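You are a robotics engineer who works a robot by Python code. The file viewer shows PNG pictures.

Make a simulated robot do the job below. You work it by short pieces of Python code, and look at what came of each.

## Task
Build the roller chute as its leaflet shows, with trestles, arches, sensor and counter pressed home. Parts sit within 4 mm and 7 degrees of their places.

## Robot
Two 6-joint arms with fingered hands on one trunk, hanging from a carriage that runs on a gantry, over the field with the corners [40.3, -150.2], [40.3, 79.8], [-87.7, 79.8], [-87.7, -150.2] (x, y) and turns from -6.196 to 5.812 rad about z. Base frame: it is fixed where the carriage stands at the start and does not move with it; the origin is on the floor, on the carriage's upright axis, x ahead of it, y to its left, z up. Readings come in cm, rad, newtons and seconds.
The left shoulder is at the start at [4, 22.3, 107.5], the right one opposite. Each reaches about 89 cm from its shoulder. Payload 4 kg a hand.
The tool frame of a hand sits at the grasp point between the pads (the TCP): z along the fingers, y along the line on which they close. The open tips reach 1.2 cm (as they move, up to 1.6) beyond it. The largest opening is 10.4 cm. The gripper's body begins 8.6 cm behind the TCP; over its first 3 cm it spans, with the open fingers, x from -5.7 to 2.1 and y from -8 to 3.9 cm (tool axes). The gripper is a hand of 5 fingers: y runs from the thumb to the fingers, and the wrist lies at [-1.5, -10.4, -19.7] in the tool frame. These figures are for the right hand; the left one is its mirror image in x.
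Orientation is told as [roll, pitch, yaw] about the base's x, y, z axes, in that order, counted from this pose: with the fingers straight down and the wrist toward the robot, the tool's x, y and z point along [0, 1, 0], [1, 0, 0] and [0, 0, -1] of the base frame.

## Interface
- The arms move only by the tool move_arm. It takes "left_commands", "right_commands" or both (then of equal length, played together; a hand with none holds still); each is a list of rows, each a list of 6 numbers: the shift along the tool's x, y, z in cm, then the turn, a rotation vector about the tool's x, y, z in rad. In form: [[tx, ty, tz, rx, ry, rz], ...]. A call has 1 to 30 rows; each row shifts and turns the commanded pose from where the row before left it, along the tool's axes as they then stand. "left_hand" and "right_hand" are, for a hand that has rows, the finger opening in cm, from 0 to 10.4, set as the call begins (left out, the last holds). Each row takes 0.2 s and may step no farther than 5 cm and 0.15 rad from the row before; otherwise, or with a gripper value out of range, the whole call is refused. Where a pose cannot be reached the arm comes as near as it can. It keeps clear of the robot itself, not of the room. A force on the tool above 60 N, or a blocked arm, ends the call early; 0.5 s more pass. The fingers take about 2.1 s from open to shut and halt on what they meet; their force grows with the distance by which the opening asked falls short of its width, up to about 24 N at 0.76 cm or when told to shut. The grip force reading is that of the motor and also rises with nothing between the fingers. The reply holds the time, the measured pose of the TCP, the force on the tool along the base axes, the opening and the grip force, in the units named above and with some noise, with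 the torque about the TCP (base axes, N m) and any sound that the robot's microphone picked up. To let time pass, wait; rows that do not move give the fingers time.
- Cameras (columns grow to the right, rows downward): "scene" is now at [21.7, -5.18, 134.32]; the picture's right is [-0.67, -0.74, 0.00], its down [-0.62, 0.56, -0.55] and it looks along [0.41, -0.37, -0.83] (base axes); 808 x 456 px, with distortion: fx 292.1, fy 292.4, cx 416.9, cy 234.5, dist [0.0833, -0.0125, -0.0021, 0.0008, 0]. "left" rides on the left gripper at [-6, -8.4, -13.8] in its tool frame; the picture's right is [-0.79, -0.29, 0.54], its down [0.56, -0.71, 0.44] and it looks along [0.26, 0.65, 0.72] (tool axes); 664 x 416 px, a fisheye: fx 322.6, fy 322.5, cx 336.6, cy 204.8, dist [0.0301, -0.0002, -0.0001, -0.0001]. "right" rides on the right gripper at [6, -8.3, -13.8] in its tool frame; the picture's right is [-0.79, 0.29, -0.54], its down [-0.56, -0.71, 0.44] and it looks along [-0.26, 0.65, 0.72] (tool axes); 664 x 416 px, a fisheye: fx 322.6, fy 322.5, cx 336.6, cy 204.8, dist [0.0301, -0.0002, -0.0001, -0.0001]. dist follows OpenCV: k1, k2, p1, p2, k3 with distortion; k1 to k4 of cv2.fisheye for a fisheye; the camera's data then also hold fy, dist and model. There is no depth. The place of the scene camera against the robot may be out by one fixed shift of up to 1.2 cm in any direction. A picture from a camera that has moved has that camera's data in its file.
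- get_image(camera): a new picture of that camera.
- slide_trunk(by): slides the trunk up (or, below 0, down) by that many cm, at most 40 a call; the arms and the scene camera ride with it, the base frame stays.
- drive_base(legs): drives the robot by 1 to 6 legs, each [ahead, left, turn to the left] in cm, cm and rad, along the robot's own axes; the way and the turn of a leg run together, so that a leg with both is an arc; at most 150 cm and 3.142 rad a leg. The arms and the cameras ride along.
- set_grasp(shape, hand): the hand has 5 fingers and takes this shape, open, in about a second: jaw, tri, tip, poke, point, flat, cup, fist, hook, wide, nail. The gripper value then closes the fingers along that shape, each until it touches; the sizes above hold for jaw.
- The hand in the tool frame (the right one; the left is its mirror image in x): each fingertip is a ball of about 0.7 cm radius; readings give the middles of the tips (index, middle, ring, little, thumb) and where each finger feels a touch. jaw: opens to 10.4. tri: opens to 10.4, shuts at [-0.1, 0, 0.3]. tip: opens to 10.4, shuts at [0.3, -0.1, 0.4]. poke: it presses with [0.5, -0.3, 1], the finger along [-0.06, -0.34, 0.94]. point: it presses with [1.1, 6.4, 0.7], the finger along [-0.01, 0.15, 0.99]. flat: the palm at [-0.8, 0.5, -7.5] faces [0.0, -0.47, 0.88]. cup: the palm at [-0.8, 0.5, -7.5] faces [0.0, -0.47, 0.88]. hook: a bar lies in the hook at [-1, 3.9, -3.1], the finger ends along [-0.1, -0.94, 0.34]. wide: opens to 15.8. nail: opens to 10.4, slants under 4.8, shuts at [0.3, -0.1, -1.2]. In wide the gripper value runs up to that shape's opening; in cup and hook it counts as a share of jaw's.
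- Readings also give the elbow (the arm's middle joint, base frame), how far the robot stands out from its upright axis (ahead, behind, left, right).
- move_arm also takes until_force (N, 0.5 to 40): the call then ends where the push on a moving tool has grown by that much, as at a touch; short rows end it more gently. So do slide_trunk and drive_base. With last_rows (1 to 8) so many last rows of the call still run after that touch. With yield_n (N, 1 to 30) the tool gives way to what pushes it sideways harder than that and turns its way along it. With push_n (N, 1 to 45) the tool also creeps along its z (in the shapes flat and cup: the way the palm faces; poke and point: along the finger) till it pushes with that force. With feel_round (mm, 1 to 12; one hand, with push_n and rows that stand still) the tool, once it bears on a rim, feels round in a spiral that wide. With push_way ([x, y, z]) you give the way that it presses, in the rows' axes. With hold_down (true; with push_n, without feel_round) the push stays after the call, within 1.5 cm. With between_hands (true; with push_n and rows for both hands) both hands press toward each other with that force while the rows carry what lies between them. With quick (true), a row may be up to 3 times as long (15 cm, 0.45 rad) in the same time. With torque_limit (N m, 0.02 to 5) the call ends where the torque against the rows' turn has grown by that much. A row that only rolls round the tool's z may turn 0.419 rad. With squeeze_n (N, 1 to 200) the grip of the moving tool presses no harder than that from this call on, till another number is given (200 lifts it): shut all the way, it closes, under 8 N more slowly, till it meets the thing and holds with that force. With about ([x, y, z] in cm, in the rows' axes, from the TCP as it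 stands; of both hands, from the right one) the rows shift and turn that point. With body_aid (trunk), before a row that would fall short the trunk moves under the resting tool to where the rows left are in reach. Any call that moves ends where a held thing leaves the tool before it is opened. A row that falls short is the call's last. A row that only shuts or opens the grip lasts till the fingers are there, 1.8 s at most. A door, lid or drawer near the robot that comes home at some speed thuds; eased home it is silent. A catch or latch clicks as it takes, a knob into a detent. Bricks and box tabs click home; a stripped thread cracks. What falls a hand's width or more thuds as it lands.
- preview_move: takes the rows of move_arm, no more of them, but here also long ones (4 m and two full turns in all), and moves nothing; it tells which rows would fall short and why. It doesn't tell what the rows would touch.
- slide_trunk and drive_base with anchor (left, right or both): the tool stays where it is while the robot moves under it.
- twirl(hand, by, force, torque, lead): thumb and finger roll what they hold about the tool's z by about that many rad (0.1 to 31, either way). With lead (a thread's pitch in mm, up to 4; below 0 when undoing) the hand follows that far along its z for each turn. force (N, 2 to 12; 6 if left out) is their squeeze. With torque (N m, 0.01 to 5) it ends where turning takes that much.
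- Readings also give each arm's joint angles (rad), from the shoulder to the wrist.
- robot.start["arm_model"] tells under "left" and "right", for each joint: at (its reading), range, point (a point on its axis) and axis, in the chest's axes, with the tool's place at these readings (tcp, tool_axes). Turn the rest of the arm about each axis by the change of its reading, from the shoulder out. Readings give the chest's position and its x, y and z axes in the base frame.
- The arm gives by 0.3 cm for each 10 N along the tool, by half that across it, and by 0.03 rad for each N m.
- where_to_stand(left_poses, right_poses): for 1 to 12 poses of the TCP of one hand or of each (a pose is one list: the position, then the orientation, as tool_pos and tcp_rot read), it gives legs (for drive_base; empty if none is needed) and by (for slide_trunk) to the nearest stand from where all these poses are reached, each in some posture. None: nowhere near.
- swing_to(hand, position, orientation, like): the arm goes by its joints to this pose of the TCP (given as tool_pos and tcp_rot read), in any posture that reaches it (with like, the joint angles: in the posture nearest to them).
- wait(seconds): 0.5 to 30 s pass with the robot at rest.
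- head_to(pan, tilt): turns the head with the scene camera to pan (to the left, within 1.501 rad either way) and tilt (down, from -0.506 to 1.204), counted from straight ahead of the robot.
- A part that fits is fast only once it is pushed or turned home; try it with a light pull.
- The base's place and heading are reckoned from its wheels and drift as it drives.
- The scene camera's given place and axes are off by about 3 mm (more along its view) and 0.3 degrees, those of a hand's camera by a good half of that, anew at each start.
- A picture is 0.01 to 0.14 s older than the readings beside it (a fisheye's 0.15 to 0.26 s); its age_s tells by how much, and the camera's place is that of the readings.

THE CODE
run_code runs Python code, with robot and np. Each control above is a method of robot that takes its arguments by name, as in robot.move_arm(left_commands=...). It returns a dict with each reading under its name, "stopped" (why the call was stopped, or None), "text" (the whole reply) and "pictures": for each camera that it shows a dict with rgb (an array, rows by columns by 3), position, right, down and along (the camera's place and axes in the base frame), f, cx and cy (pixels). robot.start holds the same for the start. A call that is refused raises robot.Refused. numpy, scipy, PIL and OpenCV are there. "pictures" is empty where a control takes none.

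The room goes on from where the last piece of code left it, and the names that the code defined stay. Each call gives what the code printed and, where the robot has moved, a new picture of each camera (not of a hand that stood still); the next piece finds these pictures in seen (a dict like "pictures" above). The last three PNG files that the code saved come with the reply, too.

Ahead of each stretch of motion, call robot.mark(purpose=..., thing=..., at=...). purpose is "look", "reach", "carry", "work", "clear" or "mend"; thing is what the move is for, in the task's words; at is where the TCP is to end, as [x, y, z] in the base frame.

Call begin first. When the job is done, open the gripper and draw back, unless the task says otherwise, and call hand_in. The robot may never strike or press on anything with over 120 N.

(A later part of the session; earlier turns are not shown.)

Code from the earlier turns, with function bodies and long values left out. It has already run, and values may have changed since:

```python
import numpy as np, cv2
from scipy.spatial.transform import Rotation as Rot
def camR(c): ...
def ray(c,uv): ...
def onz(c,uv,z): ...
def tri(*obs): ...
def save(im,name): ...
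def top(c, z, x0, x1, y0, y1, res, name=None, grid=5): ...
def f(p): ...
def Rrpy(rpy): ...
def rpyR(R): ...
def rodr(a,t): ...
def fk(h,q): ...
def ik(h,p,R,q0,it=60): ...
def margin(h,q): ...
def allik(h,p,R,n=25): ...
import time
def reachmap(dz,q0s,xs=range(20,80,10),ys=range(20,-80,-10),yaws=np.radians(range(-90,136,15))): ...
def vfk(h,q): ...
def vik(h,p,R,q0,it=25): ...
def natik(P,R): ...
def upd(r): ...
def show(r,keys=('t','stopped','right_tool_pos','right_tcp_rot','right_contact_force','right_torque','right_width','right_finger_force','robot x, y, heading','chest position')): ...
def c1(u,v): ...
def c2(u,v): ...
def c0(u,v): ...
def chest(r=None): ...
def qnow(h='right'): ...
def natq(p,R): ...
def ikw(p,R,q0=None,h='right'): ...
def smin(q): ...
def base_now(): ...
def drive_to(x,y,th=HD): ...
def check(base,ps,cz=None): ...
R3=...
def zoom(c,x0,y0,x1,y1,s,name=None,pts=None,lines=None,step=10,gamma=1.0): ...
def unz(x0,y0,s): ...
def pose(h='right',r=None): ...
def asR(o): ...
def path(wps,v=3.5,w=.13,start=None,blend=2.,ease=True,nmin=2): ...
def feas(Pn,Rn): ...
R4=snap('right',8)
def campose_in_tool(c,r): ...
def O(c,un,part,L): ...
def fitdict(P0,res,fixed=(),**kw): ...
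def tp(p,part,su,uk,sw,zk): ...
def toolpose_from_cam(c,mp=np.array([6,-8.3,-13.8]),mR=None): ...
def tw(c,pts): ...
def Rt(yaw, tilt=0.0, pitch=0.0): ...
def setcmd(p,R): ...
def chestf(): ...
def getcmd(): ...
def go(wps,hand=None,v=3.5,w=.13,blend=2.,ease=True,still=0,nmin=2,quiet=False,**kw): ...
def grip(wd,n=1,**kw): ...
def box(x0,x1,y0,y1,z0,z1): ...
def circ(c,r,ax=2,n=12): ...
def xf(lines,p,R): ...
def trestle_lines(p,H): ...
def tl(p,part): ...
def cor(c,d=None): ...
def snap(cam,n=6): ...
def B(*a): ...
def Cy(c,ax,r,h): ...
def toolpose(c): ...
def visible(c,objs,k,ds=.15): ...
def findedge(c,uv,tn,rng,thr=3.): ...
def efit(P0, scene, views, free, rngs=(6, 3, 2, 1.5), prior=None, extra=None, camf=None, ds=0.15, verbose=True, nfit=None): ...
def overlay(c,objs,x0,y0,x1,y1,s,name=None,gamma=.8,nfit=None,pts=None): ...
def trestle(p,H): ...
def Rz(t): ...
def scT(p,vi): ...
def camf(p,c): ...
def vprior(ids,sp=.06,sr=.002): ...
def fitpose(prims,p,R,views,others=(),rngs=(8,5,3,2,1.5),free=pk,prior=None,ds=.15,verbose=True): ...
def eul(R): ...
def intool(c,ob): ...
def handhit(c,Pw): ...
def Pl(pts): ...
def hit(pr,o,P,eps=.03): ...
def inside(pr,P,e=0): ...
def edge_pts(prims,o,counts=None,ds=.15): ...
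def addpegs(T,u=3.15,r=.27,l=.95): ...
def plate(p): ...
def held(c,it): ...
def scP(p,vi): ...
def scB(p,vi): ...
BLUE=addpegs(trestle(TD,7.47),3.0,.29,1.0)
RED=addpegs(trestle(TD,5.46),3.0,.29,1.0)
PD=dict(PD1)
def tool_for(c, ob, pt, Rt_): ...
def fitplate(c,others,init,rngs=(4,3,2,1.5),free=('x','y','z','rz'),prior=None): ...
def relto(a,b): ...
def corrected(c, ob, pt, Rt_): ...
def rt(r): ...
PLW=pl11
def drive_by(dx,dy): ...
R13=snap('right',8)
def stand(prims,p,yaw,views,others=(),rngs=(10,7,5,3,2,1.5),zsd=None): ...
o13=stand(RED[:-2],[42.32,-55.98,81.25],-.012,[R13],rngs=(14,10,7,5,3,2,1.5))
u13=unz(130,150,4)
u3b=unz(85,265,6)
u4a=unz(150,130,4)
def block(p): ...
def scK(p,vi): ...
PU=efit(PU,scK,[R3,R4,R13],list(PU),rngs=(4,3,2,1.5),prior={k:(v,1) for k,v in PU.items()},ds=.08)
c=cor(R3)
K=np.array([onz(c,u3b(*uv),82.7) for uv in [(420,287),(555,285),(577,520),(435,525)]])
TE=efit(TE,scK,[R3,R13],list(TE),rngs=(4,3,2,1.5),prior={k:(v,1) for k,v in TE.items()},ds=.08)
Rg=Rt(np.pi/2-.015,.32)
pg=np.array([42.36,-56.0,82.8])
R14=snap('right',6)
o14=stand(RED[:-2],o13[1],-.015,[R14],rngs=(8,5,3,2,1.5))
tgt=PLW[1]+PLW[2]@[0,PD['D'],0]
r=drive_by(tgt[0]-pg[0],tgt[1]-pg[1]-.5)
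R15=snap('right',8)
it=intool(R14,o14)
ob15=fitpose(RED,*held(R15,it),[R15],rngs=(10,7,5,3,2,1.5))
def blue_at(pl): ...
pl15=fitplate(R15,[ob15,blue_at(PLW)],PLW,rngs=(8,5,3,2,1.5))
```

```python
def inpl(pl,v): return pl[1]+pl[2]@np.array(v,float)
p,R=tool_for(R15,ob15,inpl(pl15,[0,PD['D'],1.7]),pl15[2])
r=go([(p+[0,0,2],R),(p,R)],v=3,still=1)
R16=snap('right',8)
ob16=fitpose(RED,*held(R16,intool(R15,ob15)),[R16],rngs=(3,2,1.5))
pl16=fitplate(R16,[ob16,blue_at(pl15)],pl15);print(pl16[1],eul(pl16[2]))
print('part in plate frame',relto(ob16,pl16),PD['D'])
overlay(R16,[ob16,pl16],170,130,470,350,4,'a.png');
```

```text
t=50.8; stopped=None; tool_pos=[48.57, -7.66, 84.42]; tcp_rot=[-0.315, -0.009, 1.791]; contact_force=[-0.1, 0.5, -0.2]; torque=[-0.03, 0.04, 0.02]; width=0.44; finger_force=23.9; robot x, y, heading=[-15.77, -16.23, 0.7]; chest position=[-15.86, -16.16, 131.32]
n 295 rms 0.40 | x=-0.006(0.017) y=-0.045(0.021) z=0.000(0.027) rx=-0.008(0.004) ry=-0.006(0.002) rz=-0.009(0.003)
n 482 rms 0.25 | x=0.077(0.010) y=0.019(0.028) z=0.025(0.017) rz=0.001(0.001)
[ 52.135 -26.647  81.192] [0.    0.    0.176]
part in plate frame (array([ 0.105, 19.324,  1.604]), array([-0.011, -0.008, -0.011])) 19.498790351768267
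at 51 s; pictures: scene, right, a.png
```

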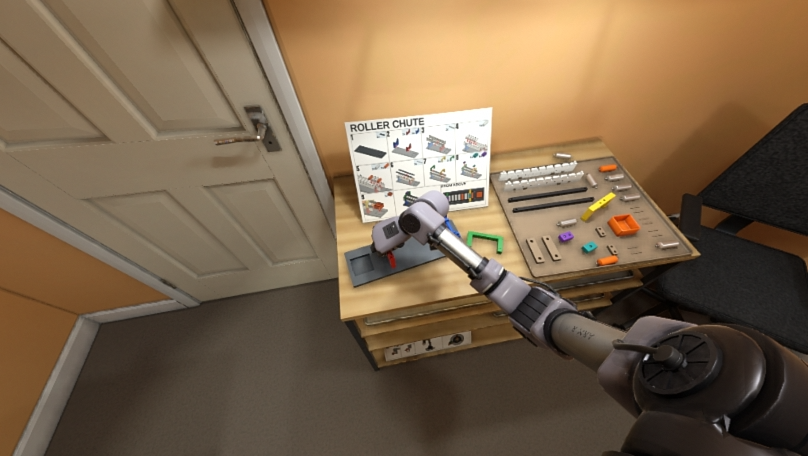

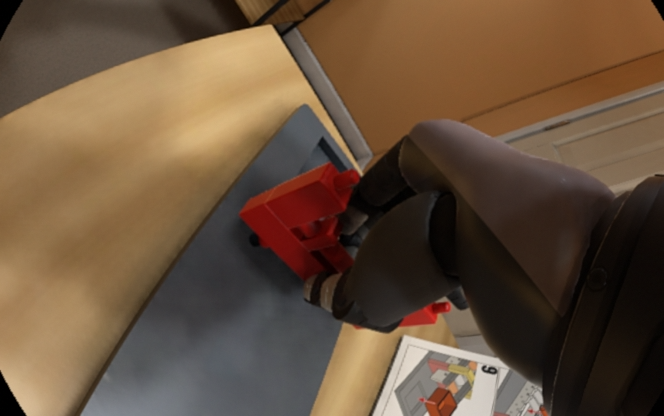

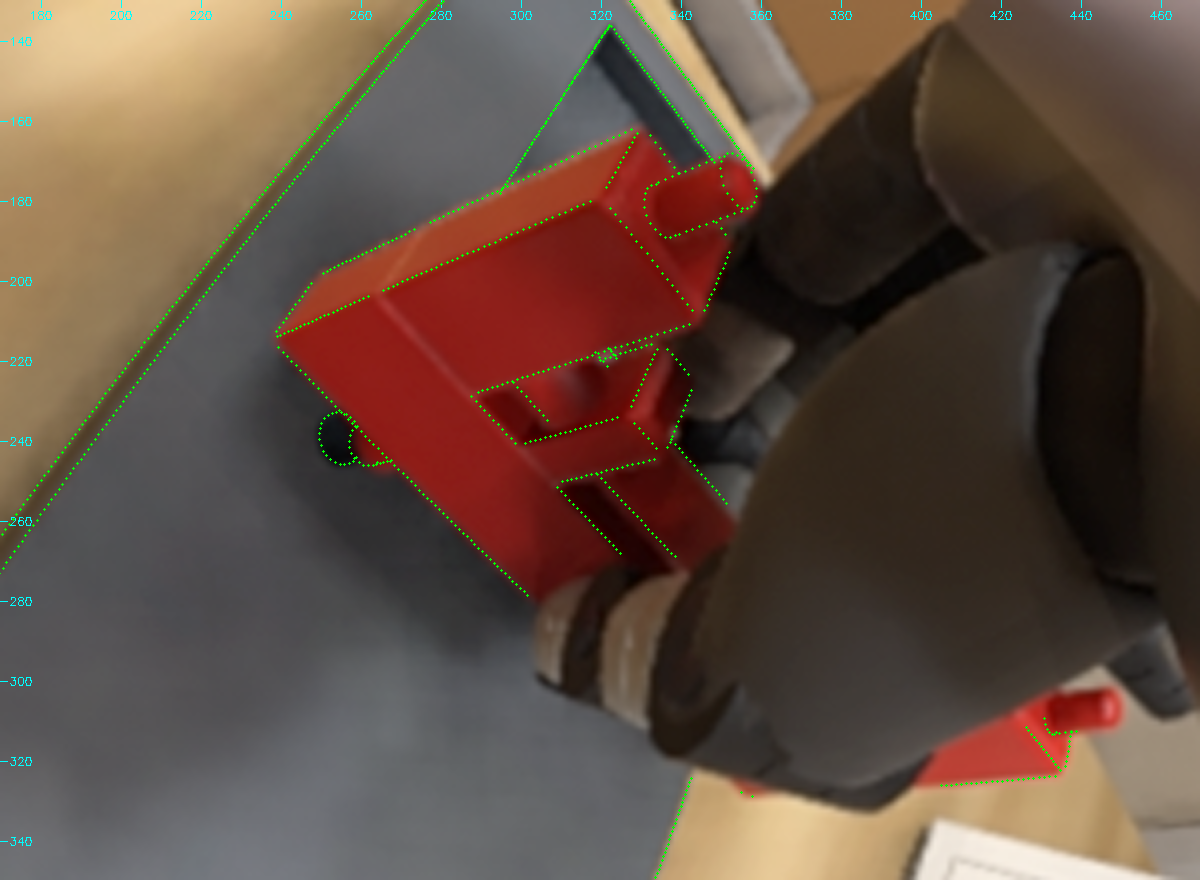

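```python
p,R=corrected(R16,ob16,inpl(pl16,[0,PD['D'],1.25]),pl16[2]@Rot.from_rotvec([-.005,-.004,-.005]).as_matrix())
robot.mark(purpose='work',thing='red trestle',at=(p-[0,0,1.25]).tolist())
r=go([(p,R),(p-[0,0,1.35],R)],v=.25,until_force=6,ease=False,blend=0,quiet=True);rt(r)
R17=snap('right',8)
ob17=fitpose(RED,*held(R17,intool(R16,ob16)),[R17],rngs=(3,2,1.5))
pl17=fitplate(R17,[ob17],pl16);print(pl17[1],eul(pl17[2]))
print('part in plate frame',relto(ob17,pl17))
```

```text
t: 52.7
right_tool_pos: [48.45, -7.54, 83.43]
right_tcp_rot: [-0.309, -0.019, 1.8]
right_contact_force: [0.2, -0.6, 1.0]
right_torque: [-0.01, 0.01, 0.0]
right_width: 0.44
right_finger_force: 24.1
right_fingertips: [[0.64, 0.77, 0.32], [-1.01, 0.49, 0.36], [-2.64, -0.34, -6.57], [-4.3, -0.68, -7.01], [-0.01, -1.44, 0.22]]
right_touch: [[0.55, 0.36, 0.44], [-1.03, 0.21, 0.28], -, -, [0.01, -0.92, 0.29]]
stopped in row 7 (right hand): the force on the tool changed by as much as was asked; the commanded pose now lies on the row's line, as far along as the tool got
n 216 rms 0.39 | x=-0.020(0.021) y=0.071(0.031) z=-0.205(0.051) rx=-0.015(0.006) ry=0.039(0.004) rz=0.026(0.005)
n 461 rms 0.22 | x=-0.160(0.010) y=-0.015(0.030) z=0.053(0.017) rz=0.001(0.001)
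[ 51.975 -26.662  81.245] [0.    0.    0.177]
part in plate frame (array([ 0.026, 19.575,  0.533]), array([-0.01 ,  0.04 ,  0.023]))
at 53 s; pictures: scene, right
```

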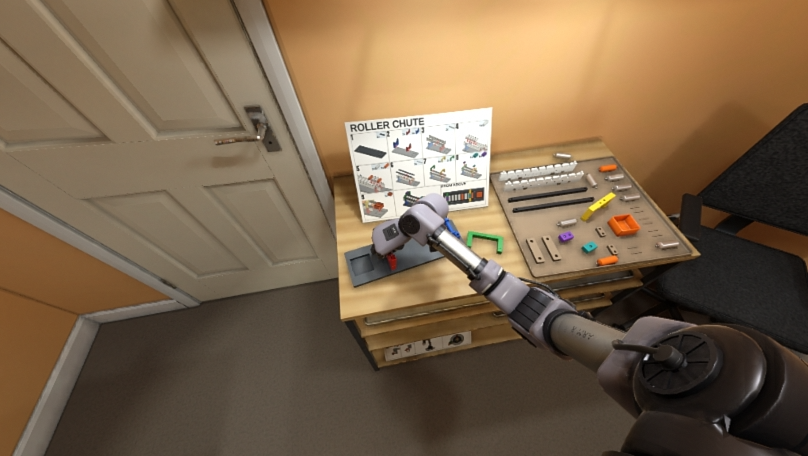

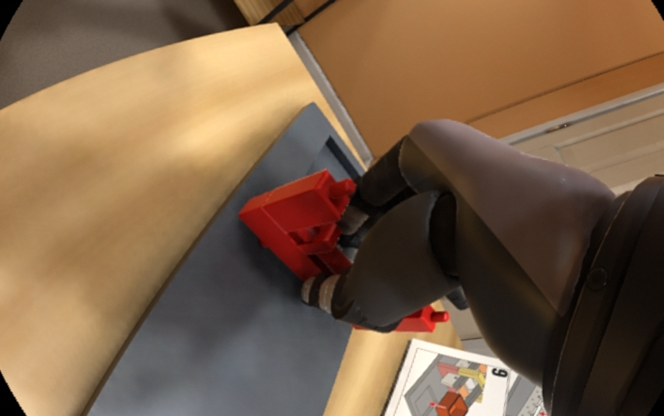

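```python
ob17=fitpose(RED,ob17[1],ob17[2],[R17],rngs=(10,8,6,4,3,2,1.5))
print('part in plate frame',relto(ob17,pl17))
for s in (-1,1): print('peg tip',pl17[2].T@(inpl(ob17,[3*s,0,-1])-pl17[1]))
overlay(R17,[ob17,pl17],220,140,470,350,5,'a.png');zoom(R17,220,140,470,350,5,'b.png',gamma=.6);
```

```text
n 307 rms 0.39 | x=0.006(0.018) y=-0.118(0.020) z=0.227(0.024) rx=0.102(0.003) ry=-0.019(0.002) rz=-0.027(0.003)
part in plate frame (array([ 0.011, 19.458,  0.76 ]), array([ 0.087,  0.003, -0.002]))
peg tip [-2.992 19.552 -0.228]
peg tip [ 3.008 19.539 -0.246]
at 53 s; pictures: a.png, b.png
```

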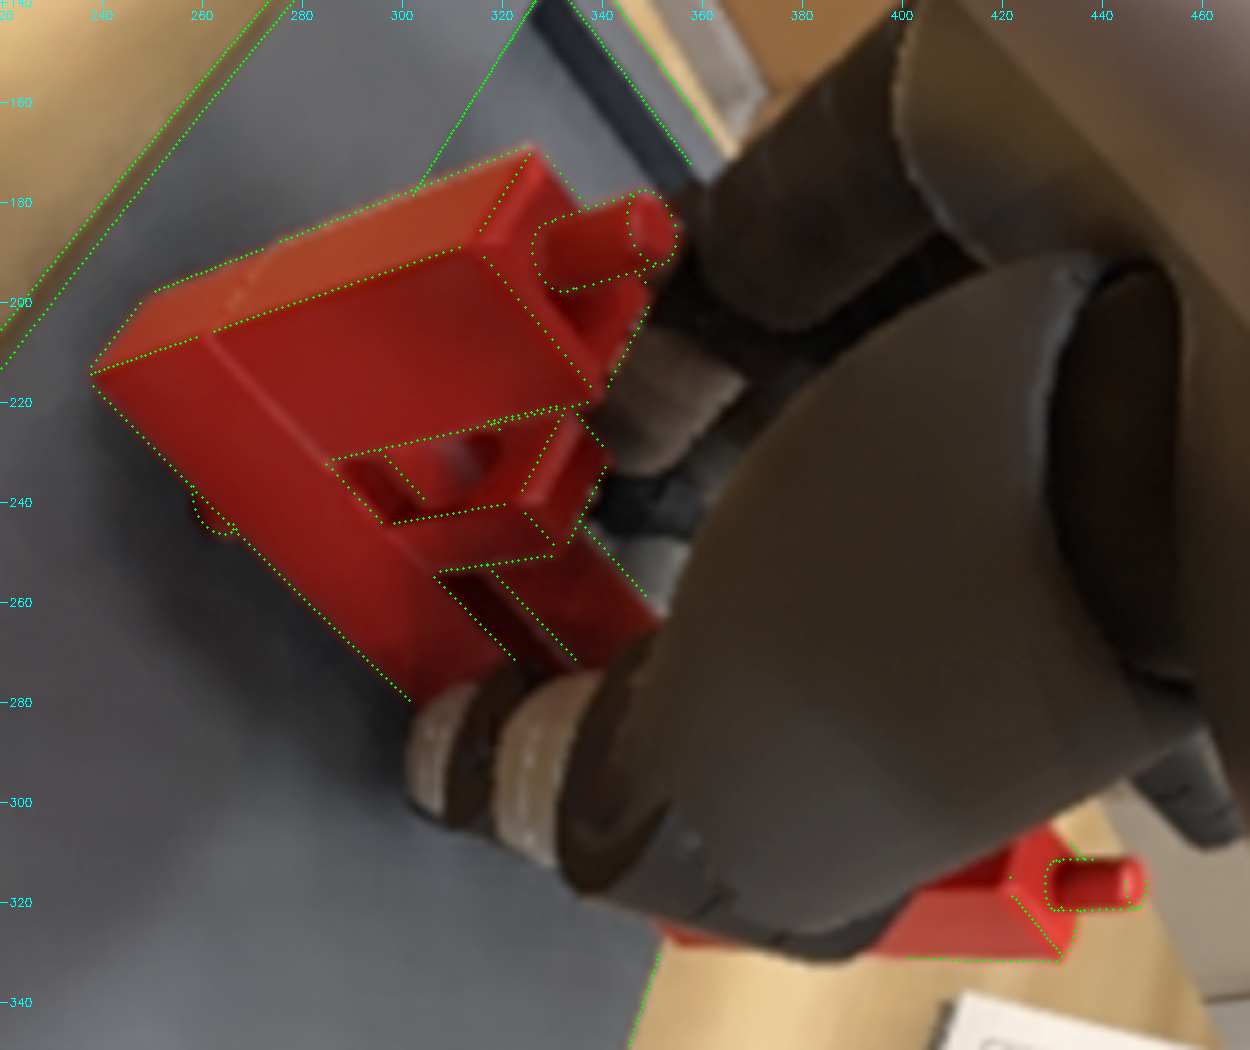

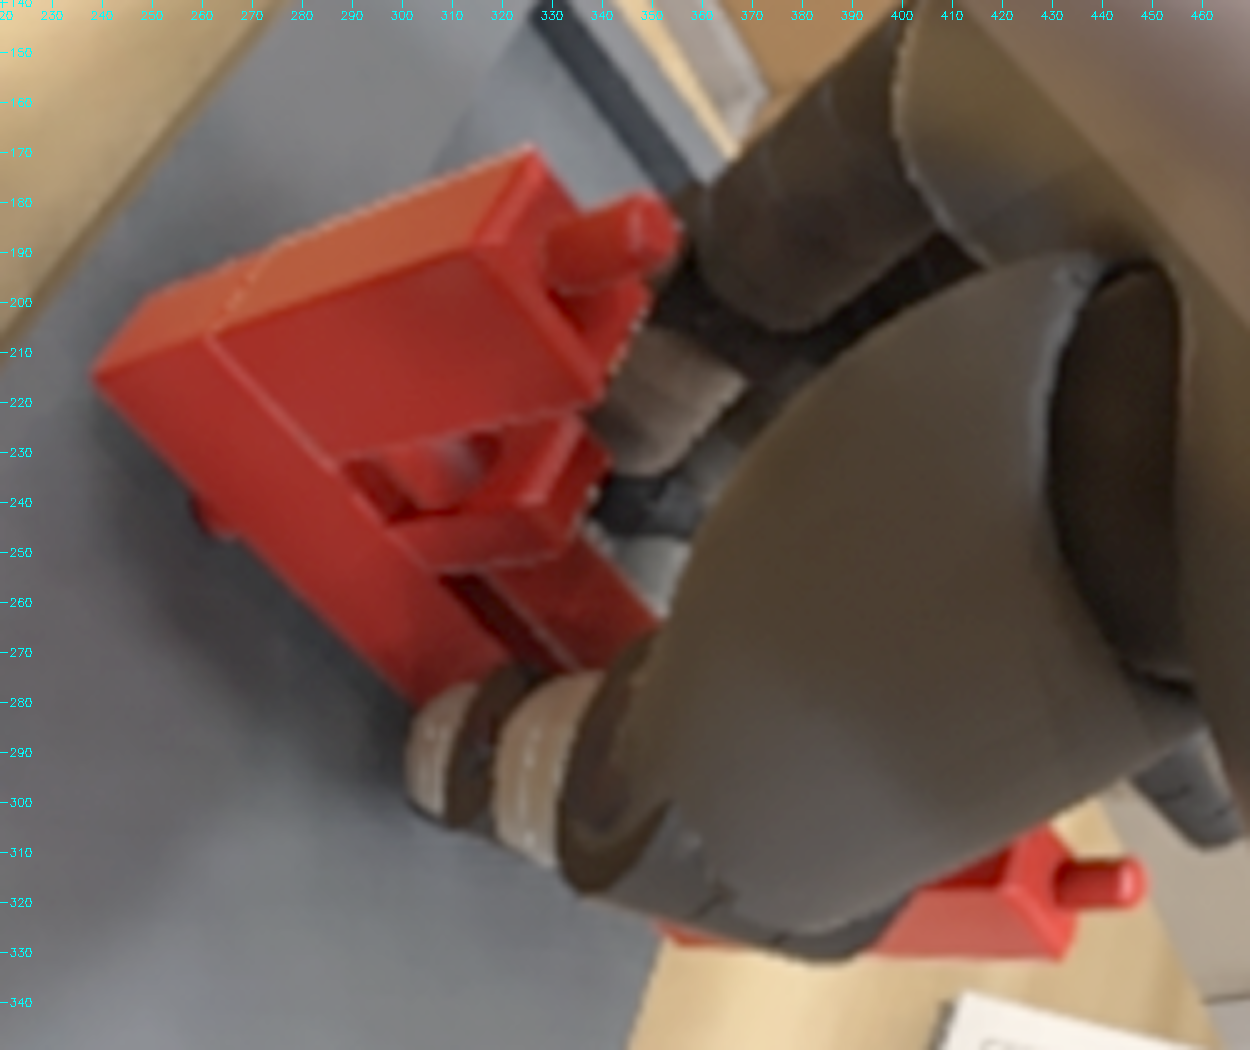

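```python
print(getcmd()[0],toolpose(R17)[0])
setcmd((getcmd()[0]+toolpose(R17)[0])/2,getcmd()[1])
p,R=corrected(R17,ob17,inpl(pl17,[0,19.51,.78]),pl17[2]);print(p-getcmd()[0])
r=go([(p,R)],nmin=2,quiet=True)
r=go([(p-[0,0,.9],R)],v=.2,until_force=8,ease=False,blend=0,quiet=True);rt(r)
R18=snap('right',8)
ob18=fitpose(RED,*held(R18,intool(R17,ob17)),[R18],rngs=(10,8,6,4,3,2,1.5))
pl18=fitplate(R18,[ob18],pl17);print(pl18[1],eul(pl18[2]))
print('part in plate frame',relto(ob18,pl18))
```

```text
[48.45 -7.54 83.43] [48.612 -7.508 83.538]
[-0.047  0.176  0.016]
t: 54.6
right_tool_pos: [48.55, -7.3, 82.8]
right_tcp_rot: [-0.304, 0.068, 1.799]
right_contact_force: [-1.9, -2.1, 3.6]
right_torque: [-0.02, 0.03, 0.0]
right_width: 0.42
right_finger_force: 24.1
right_fingertips: [[0.58, 0.68, 0.29], [-1.01, 0.49, 0.36], [-2.64, -0.34, -6.57], [-4.3, -0.68, -7.01], [-0.01, -1.44, 0.22]]
right_touch: [[0.76, 0.39, 0.56], [-1.0, 0.25, 0.26], -, -, [-0.04, -0.95, 0.25]]
n 311 rms 0.41 | x=0.020(0.019) y=0.015(0.018) z=-0.030(0.025) rx=-0.003(0.003) ry=-0.002(0.003) rz=-0.006(0.003)
n 426 rms 0.42 | x=-0.227(0.013) y=-0.373(0.032) z=0.088(0.020) rz=-0.015(0.001)
[ 51.748 -27.036  81.334] [0.    0.    0.162]
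part in plate frame (array([ 0.199, 19.782, -0.03 ]), array([-0.001,  0.001,  0.007]))
at 55 s; pictures: scene, right
```

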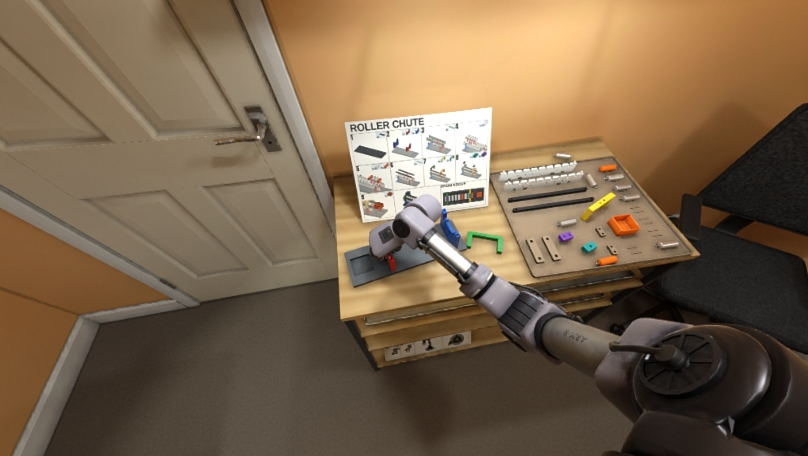

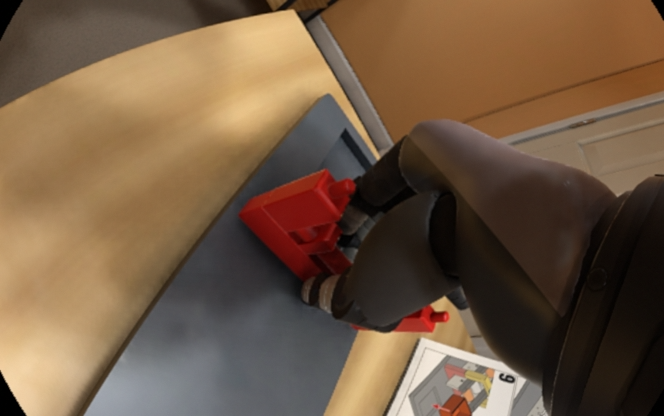

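```python
pl18=fitplate(R18,[ob18],pl17,rngs=(8,6,4,3,2,1.5));print(pl18[1],eul(pl18[2]),relto(ob18,pl18))
overlay(R18,[ob18,pl18],70,80,470,416,3,'a.png')
p,R=getcmd()
r=go([(p+[-.05,-.06,-.2],R),(p+[-.05,-.06,-1.0],R)],v=.15,until_force=18,ease=False,quiet=True,blend=0);rt(r)
```

```text
n 455 rms 0.23 | x=0.160(0.009) y=0.014(0.032) z=-0.111(0.018) rz=-0.001(0.001)
[ 52.135 -26.649  81.134] [0.    0.    0.176] (array([ 0.021, 19.464,  0.169]), array([-0.001,  0.001, -0.007]))
t: 56.5
right_tool_pos: [48.52, -7.32, 82.79]
right_tcp_rot: [-0.305, 0.059, 1.798]
right_contact_force: [-0.9, -0.4, 1.3]
right_torque: [0.07, 0.08, 0.05]
right_width: 0.36
right_finger_force: 24.4
right_fingertips: [[0.58, 0.68, 0.29], [-0.99, 0.66, 0.45], [-2.64, -0.34, -6.57], [-4.3, -0.68, -7.01], [-0.01, -1.44, 0.22]]
right_touch: [[0.77, 0.53, 0.74], [-0.99, 0.18, 0.32], -, -, [-0.05, -0.93, 0.31]]
heard: snap
stopped in row 7 (right hand): the force on the tool changed by as much as was asked; the commanded pose now lies on the row's line, as far along as the tool got
at 56 s; pictures: scene, a.png
```

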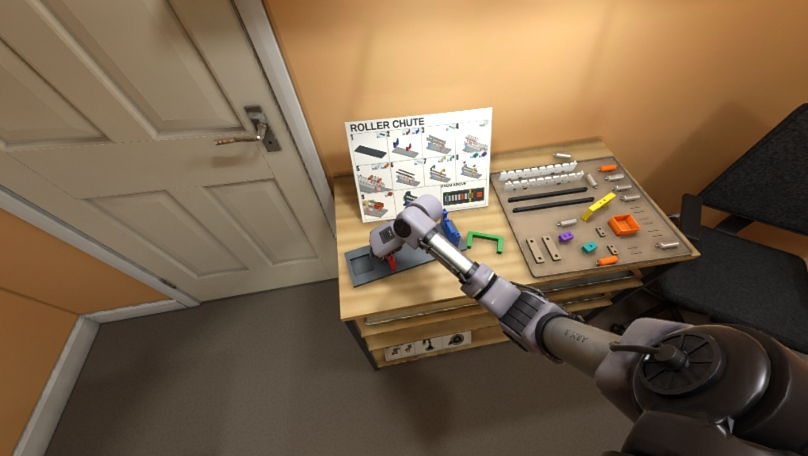

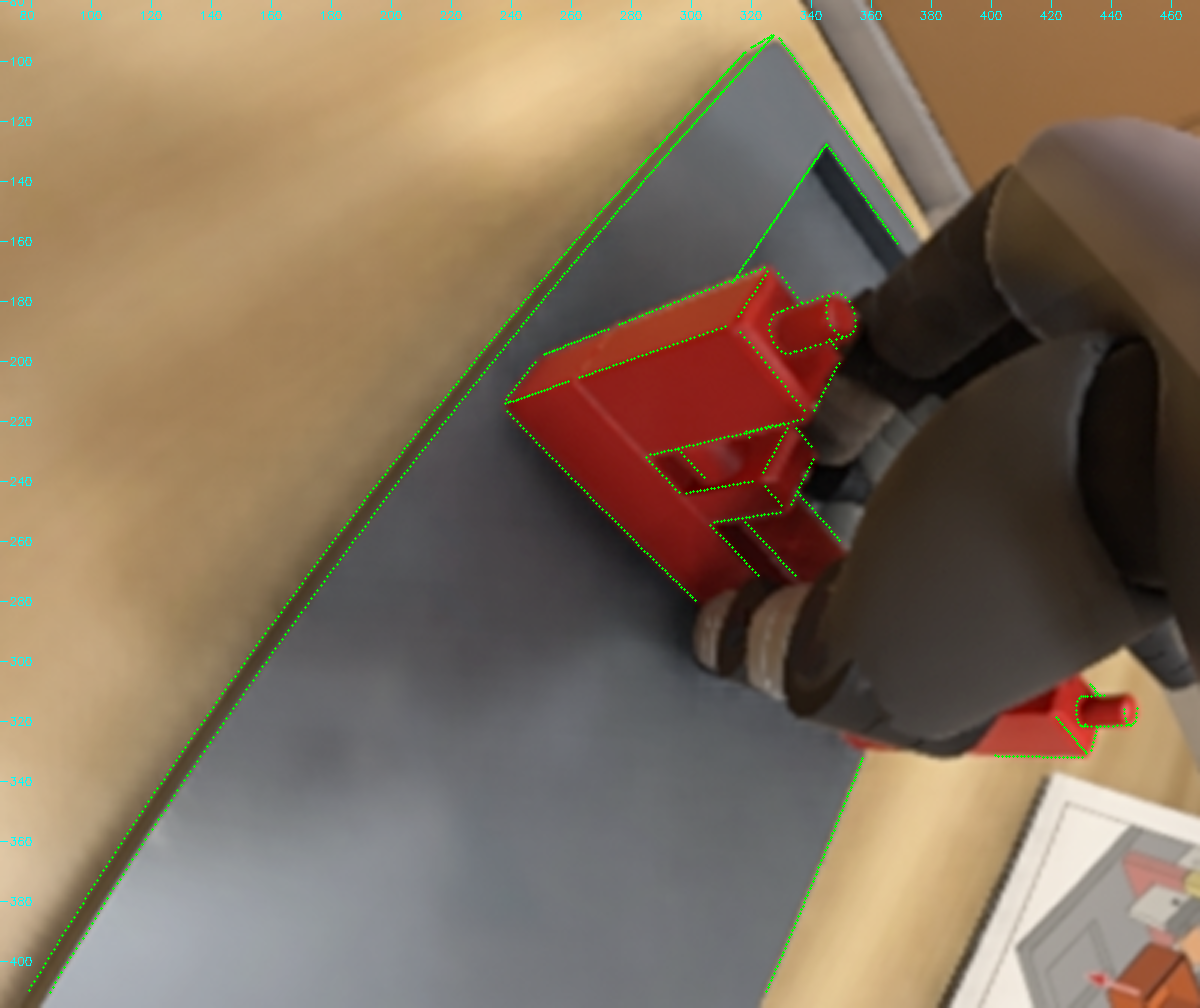

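```python
R19=snap('right',6)
ob19=fitpose(RED,ob18[1],ob18[2],[R19],rngs=(8,6,4,3,2,1.5));pl19=fitplate(R19,[ob19],pl18,rngs=(8,6,4,3,2,1.5));print(relto(ob19,pl19))
PLW=(plate(PD),np.array([52.05,-26.65,81.17]),Rz(.176))
def relpos(a,b,z):
    bx,by,bt=base_now();return np.r_[np.array([bx,by])+Rz(bt)[:2,:2]@[a,b],z]
p,R=getcmd()
robot.mark(purpose='clear',thing='red trestle',at=(p+[0,0,6]).tolist())
r=grip(3.2)
ph=relpos(56,-42,94)
robot.mark(purpose='reach',thing='side rail',at=[67,-66,83])
r=go([(p+[0,0,5.5],R),(p+[.5,-.5,10],Rt(1.55,.25)),(ph,Rt(0.0,0))],v=3,w=.14)
r=drive_by(66-ph[0],-69-ph[1])
R20=snap('right',8);S20=snap('scene',3)
zoom(R20,0,100,560,416,2.6,'a.png',gamma=1.2,step=20);
```

```text
n 310 rms 0.40 | x=-0.178(0.020) y=0.037(0.019) z=-0.055(0.028) rx=0.003(0.003) ry=-0.002(0.003) rz=0.010(0.003)
n 450 rms 0.22 | x=-0.125(0.009) y=0.035(0.032) z=0.054(0.018) rz=0.002(0.001)
(array([ 0.002, 19.476,  0.06 ]), array([ 0.002, -0.001,  0.001]))
t=58.0; stopped=None; tool_pos=[48.53, -7.39, 83.0]; tcp_rot=[-0.312, 0.068, 1.8]; contact_force=[-0.3, -1.8, 5.4]; torque=[0.14, 0.1, -0.03]; width=3.45; finger_force=0.1; robot x, y, heading=[-15.76, -16.67, 0.703]; chest position=[-15.82, -16.18, 131.33]
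[[0.82, 2.75, 0.27], [-0.98, 2.24, 0.39], [-2.57, -0.73, -5.63], [-4.2, -0.87, -6.23], [-0.06, -2.38, 0.32]] [('right_touch', [[1.19, 2.74, 1.08], None, None, None, None])]
t=61.6; stopped=None; tool_pos=[53.9, -12.14, 93.97]; tcp_rot=[-0.005, -0.005, 0.001]; contact_force=[1.3, -0.2, 0.1]; torque=[0.0, -0.02, -0.02]; width=3.09; finger_force=0.1; robot x, y, heading=[-15.76, -16.67, 0.703]; chest position=[-15.85, -16.16, 131.32]
t=65.0; stopped=None; tool_pos=[65.54, -68.34, 93.91]; tcp_rot=[-0.007, -0.006, 0.011]; contact_force=[-0.2, -0.1, 0.7]; torque=[0.03, 0.0, -0.01]; width=3.09; finger_force=0.1; robot x, y, heading=[-4.17, -72.86, 0.708]; chest position=[-4.1, -72.89, 131.25]
at 65 s; pictures: scene, right, left, a.png
```

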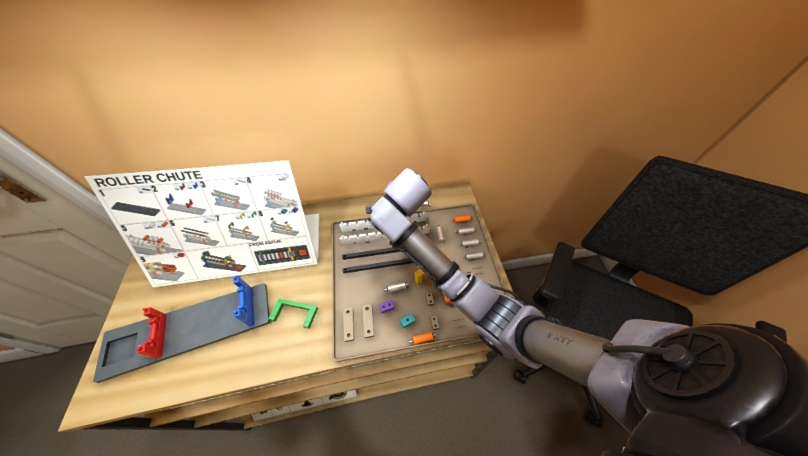

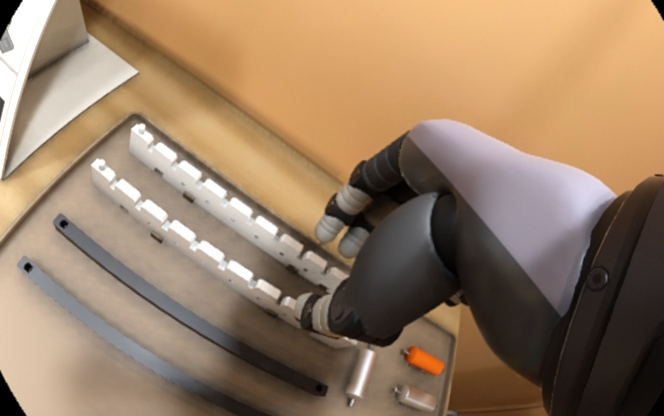

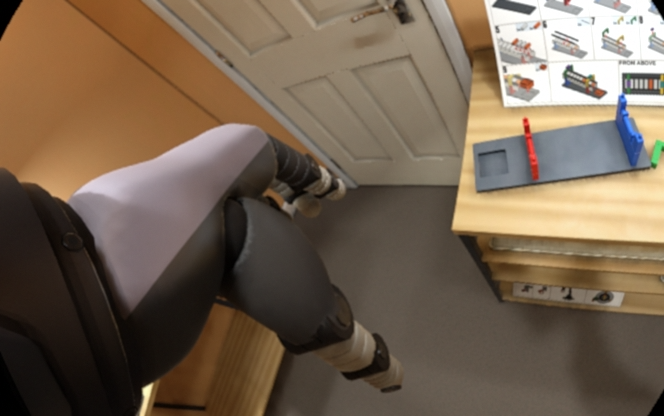

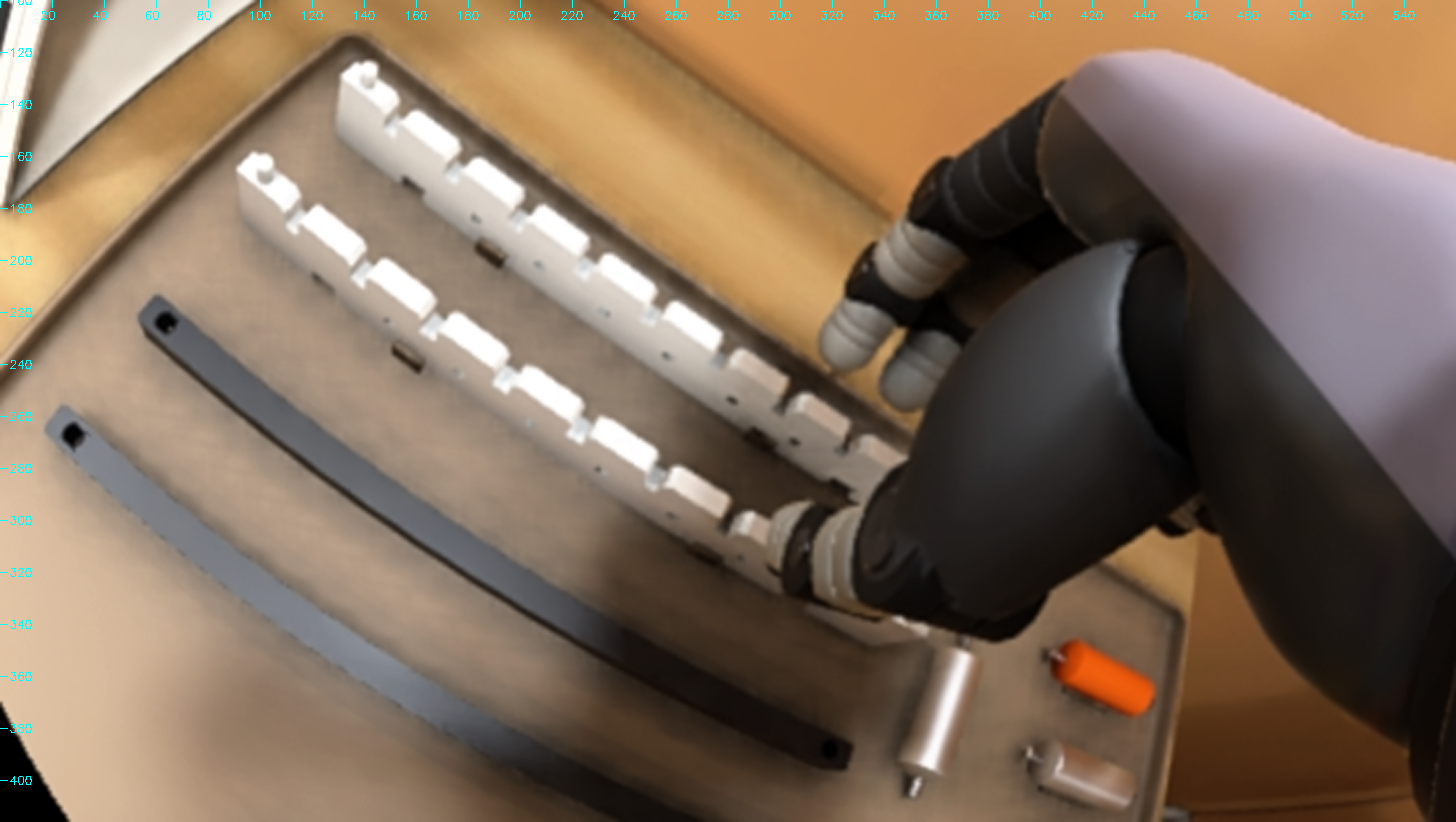

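```python
zoom(R20,80,110,260,270,7,'a.png',gamma=1.8)
c=cor(R20)
for uv in [(101.5,162),(141,125.5)]: print([onz(c,uv,z) for z in (83.5,84,84.5)])
print(onz(c,(63.5,223.5),81.3),onz(c,(319,387.5),81.3),onz(c,(27.5,266.5),81.3))
zoom(R20,220,230,460,416,6,'b.png',gamma=1.2)
zoom(R14,380,320,520,416,8,'c.png',gamma=1.6);
```

```text
[array([ 67.967, -51.116,  83.5  ]), array([ 67.741, -51.348,  84.   ]), array([ 67.516, -51.579,  84.5  ])]
[array([ 73.124, -51.096,  83.5  ]), array([ 72.792, -51.328,  84.   ]), array([ 72.46, -51.56,  84.5 ])]
[ 62.573 -51.439  81.3  ] [ 62.228 -76.972  81.3  ] [ 58.057 -51.341  81.3  ]
at 65 s; pictures: a.png, b.png, c.png
```

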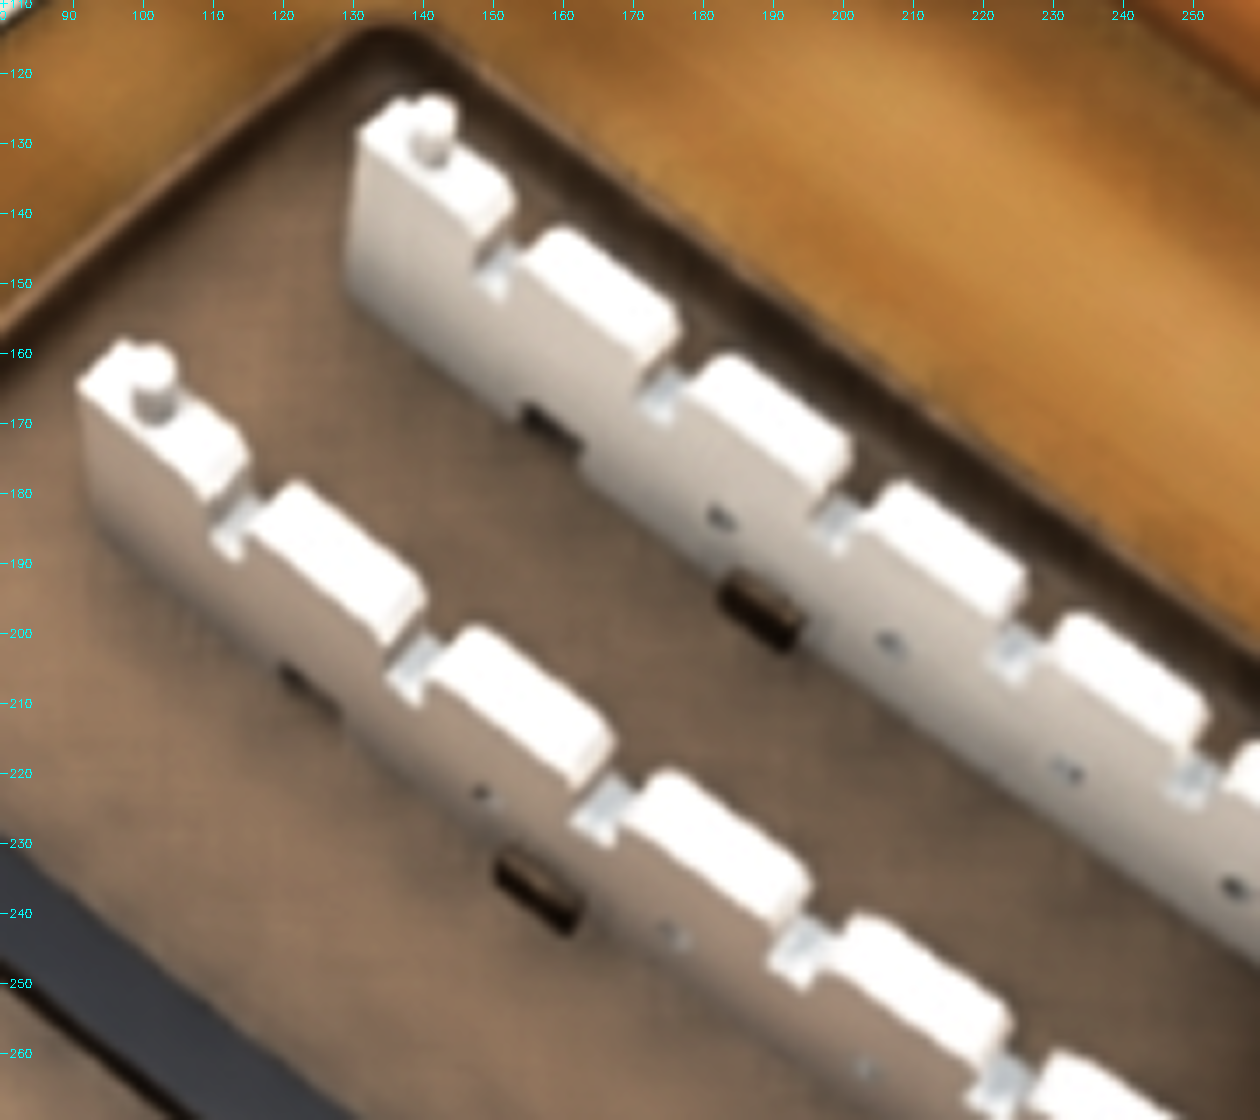

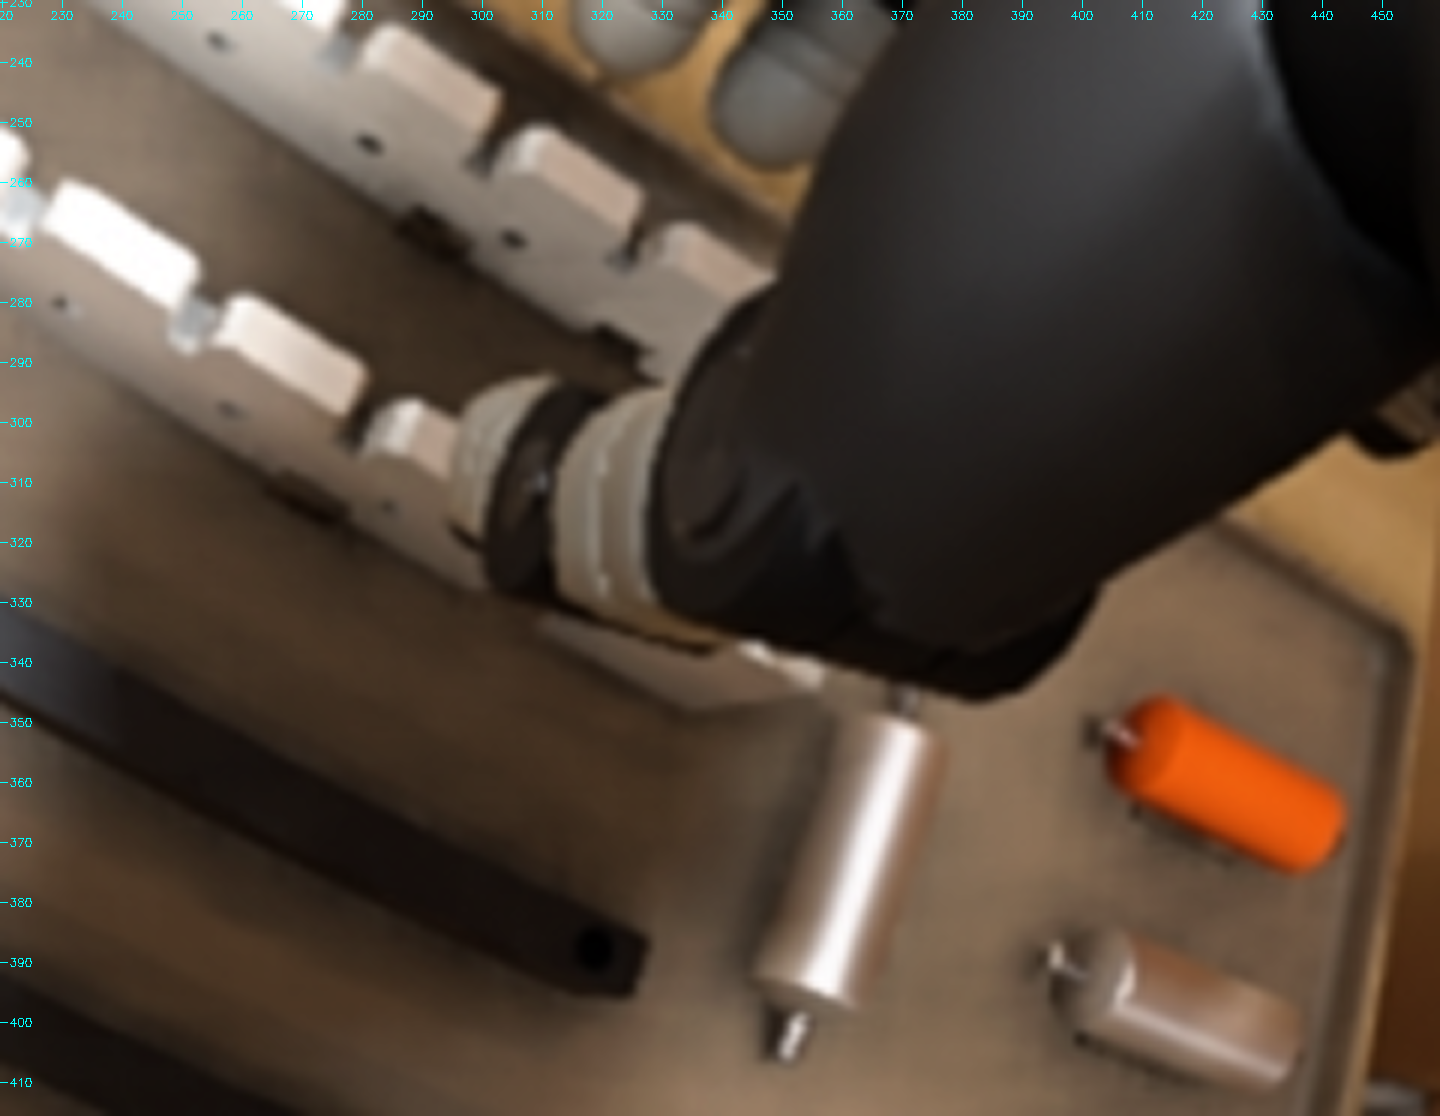

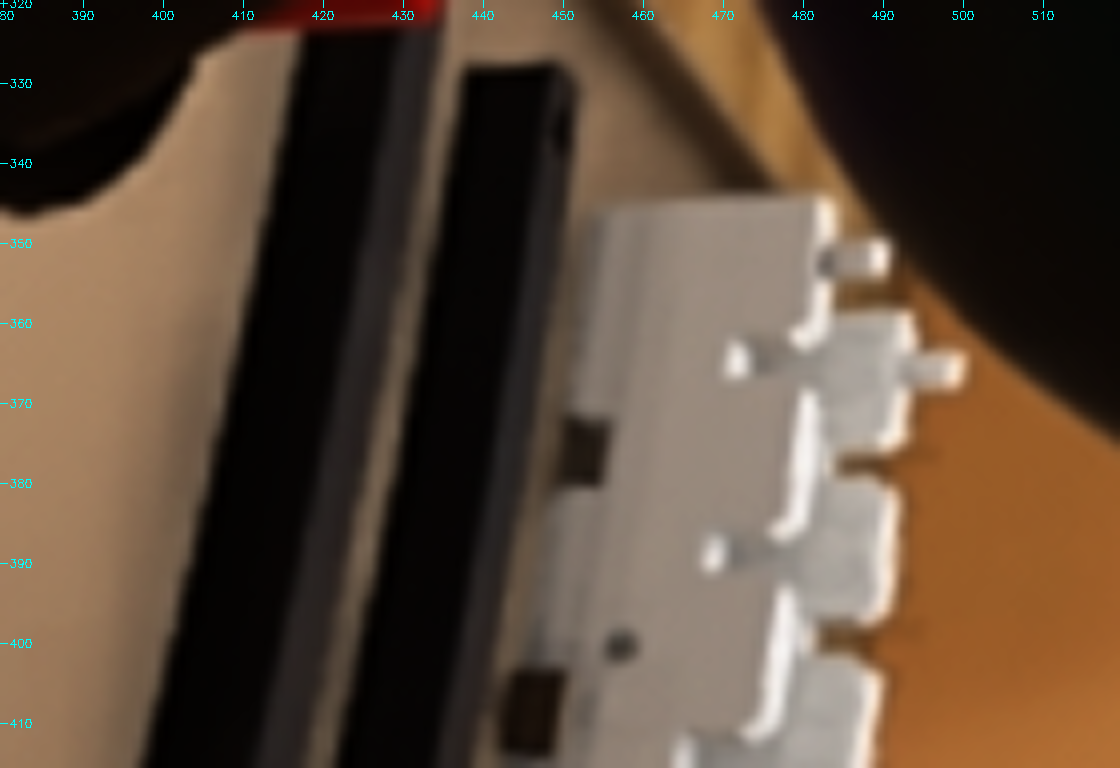

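```python
def rail(p):
    t,H,L=p['t'],p['H'],p['L'];zs=H-p['sd'];n,w,nh=p['n'],p['nw'],p['nh'];s=p['sw'];pt=p['pt']
    P=[B(-t,t,-L,L,nh,zs),B(-t,t,-L,-n-w,0,nh),B(-t,t,-n+w,n-w,0,nh),B(-t,t,n+w,L,0,nh)]
    e=[-L]+[v for k in range(-4,5) for v in (k*pt-s,k*pt+s)]+[L]
    P+=[B(-t,t,e[2*i],e[2*i+1],zs,H) for i in range(10)]
    P+=[Cy((0,k*p['pg'],H+p['ph']/2),2,p['pr'],p['ph']/2) for k in (-1,1)]
    return P
def guide(p): return [B(-p['gt'],p['gt'],-p['gL'],p['gL'],0,p['gH'])]+[Pl(circ((0,k*p['pg'],p['gH']),p['gr'],n=20)) for k in (-1,1)]
RD=dict(t=.37,H=3.2,L=13.45,sd=1.1,n=9.8,nw=.5,nh=.6,sw=.33,pt=2.8,pg=12.75,ph=.75,pr=.22,gt=.5,gL=13.45,gH=1.0,gr=.3,z=80.3,x1=67.55,x2=72.55,y=-64.2,a=-.0135,gx1=62.4,gx2=57.9,gy=-64.2)
def scR(p,vi):
    return [(rail(p),np.array([p[k],p['y'],p['z']]),Rz(p['a'])) for k in ('x1','x2')]+[(guide(p),np.array([p[k],p['gy'],p['z']]),Rz(p['a'])) for k in ('gx1','gx2')]
overlay(R20,scR(RD,0),10,110,370,416,3.5,'a.png',gamma=1.2)
t0=time.time()
RD1=efit(RD,scR,[R20],[k for k in RD if k not in ('z',)],rngs=(4,3,2,1.5),prior={k:(v,.3) for k,v in RD.items()},ds=.25);print(time.time()-t0)
overlay(R20,scR(RD1,0),10,110,370,416,3.5,'b.png',gamma=1.2);overlay(R14,scR(RD1,0),380,320,520,416,8,'c.png',gamma=1.2);
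```

```text
n 1344 rms 0.29 | t=0.433(0.007) H=3.340(0.026) L=13.505(0.032) sd=1.101(0.033) n=9.769(0.042) nw=0.540(0.041) nh=0.716(0.063) sw=0.293(0.010) pt=2.780(0.006) pg=12.651(0.029) ph=0.817(0.068) pr=0.264(0.022) gt=0.544(0.005) gL=13.504(0.046) gH=1.280(0.055) gr=0.316(0.021) x1=67.341(0.012) x2=72.343(0.014) y=-64.229(0.010) a=-0.014(0.000) gx1=62.323(0.010) gx2=57.838(0.008) gy=-64.148(0.025)
6.135657548904419
at 65 s; pictures: a.png, b.png, c.png
```

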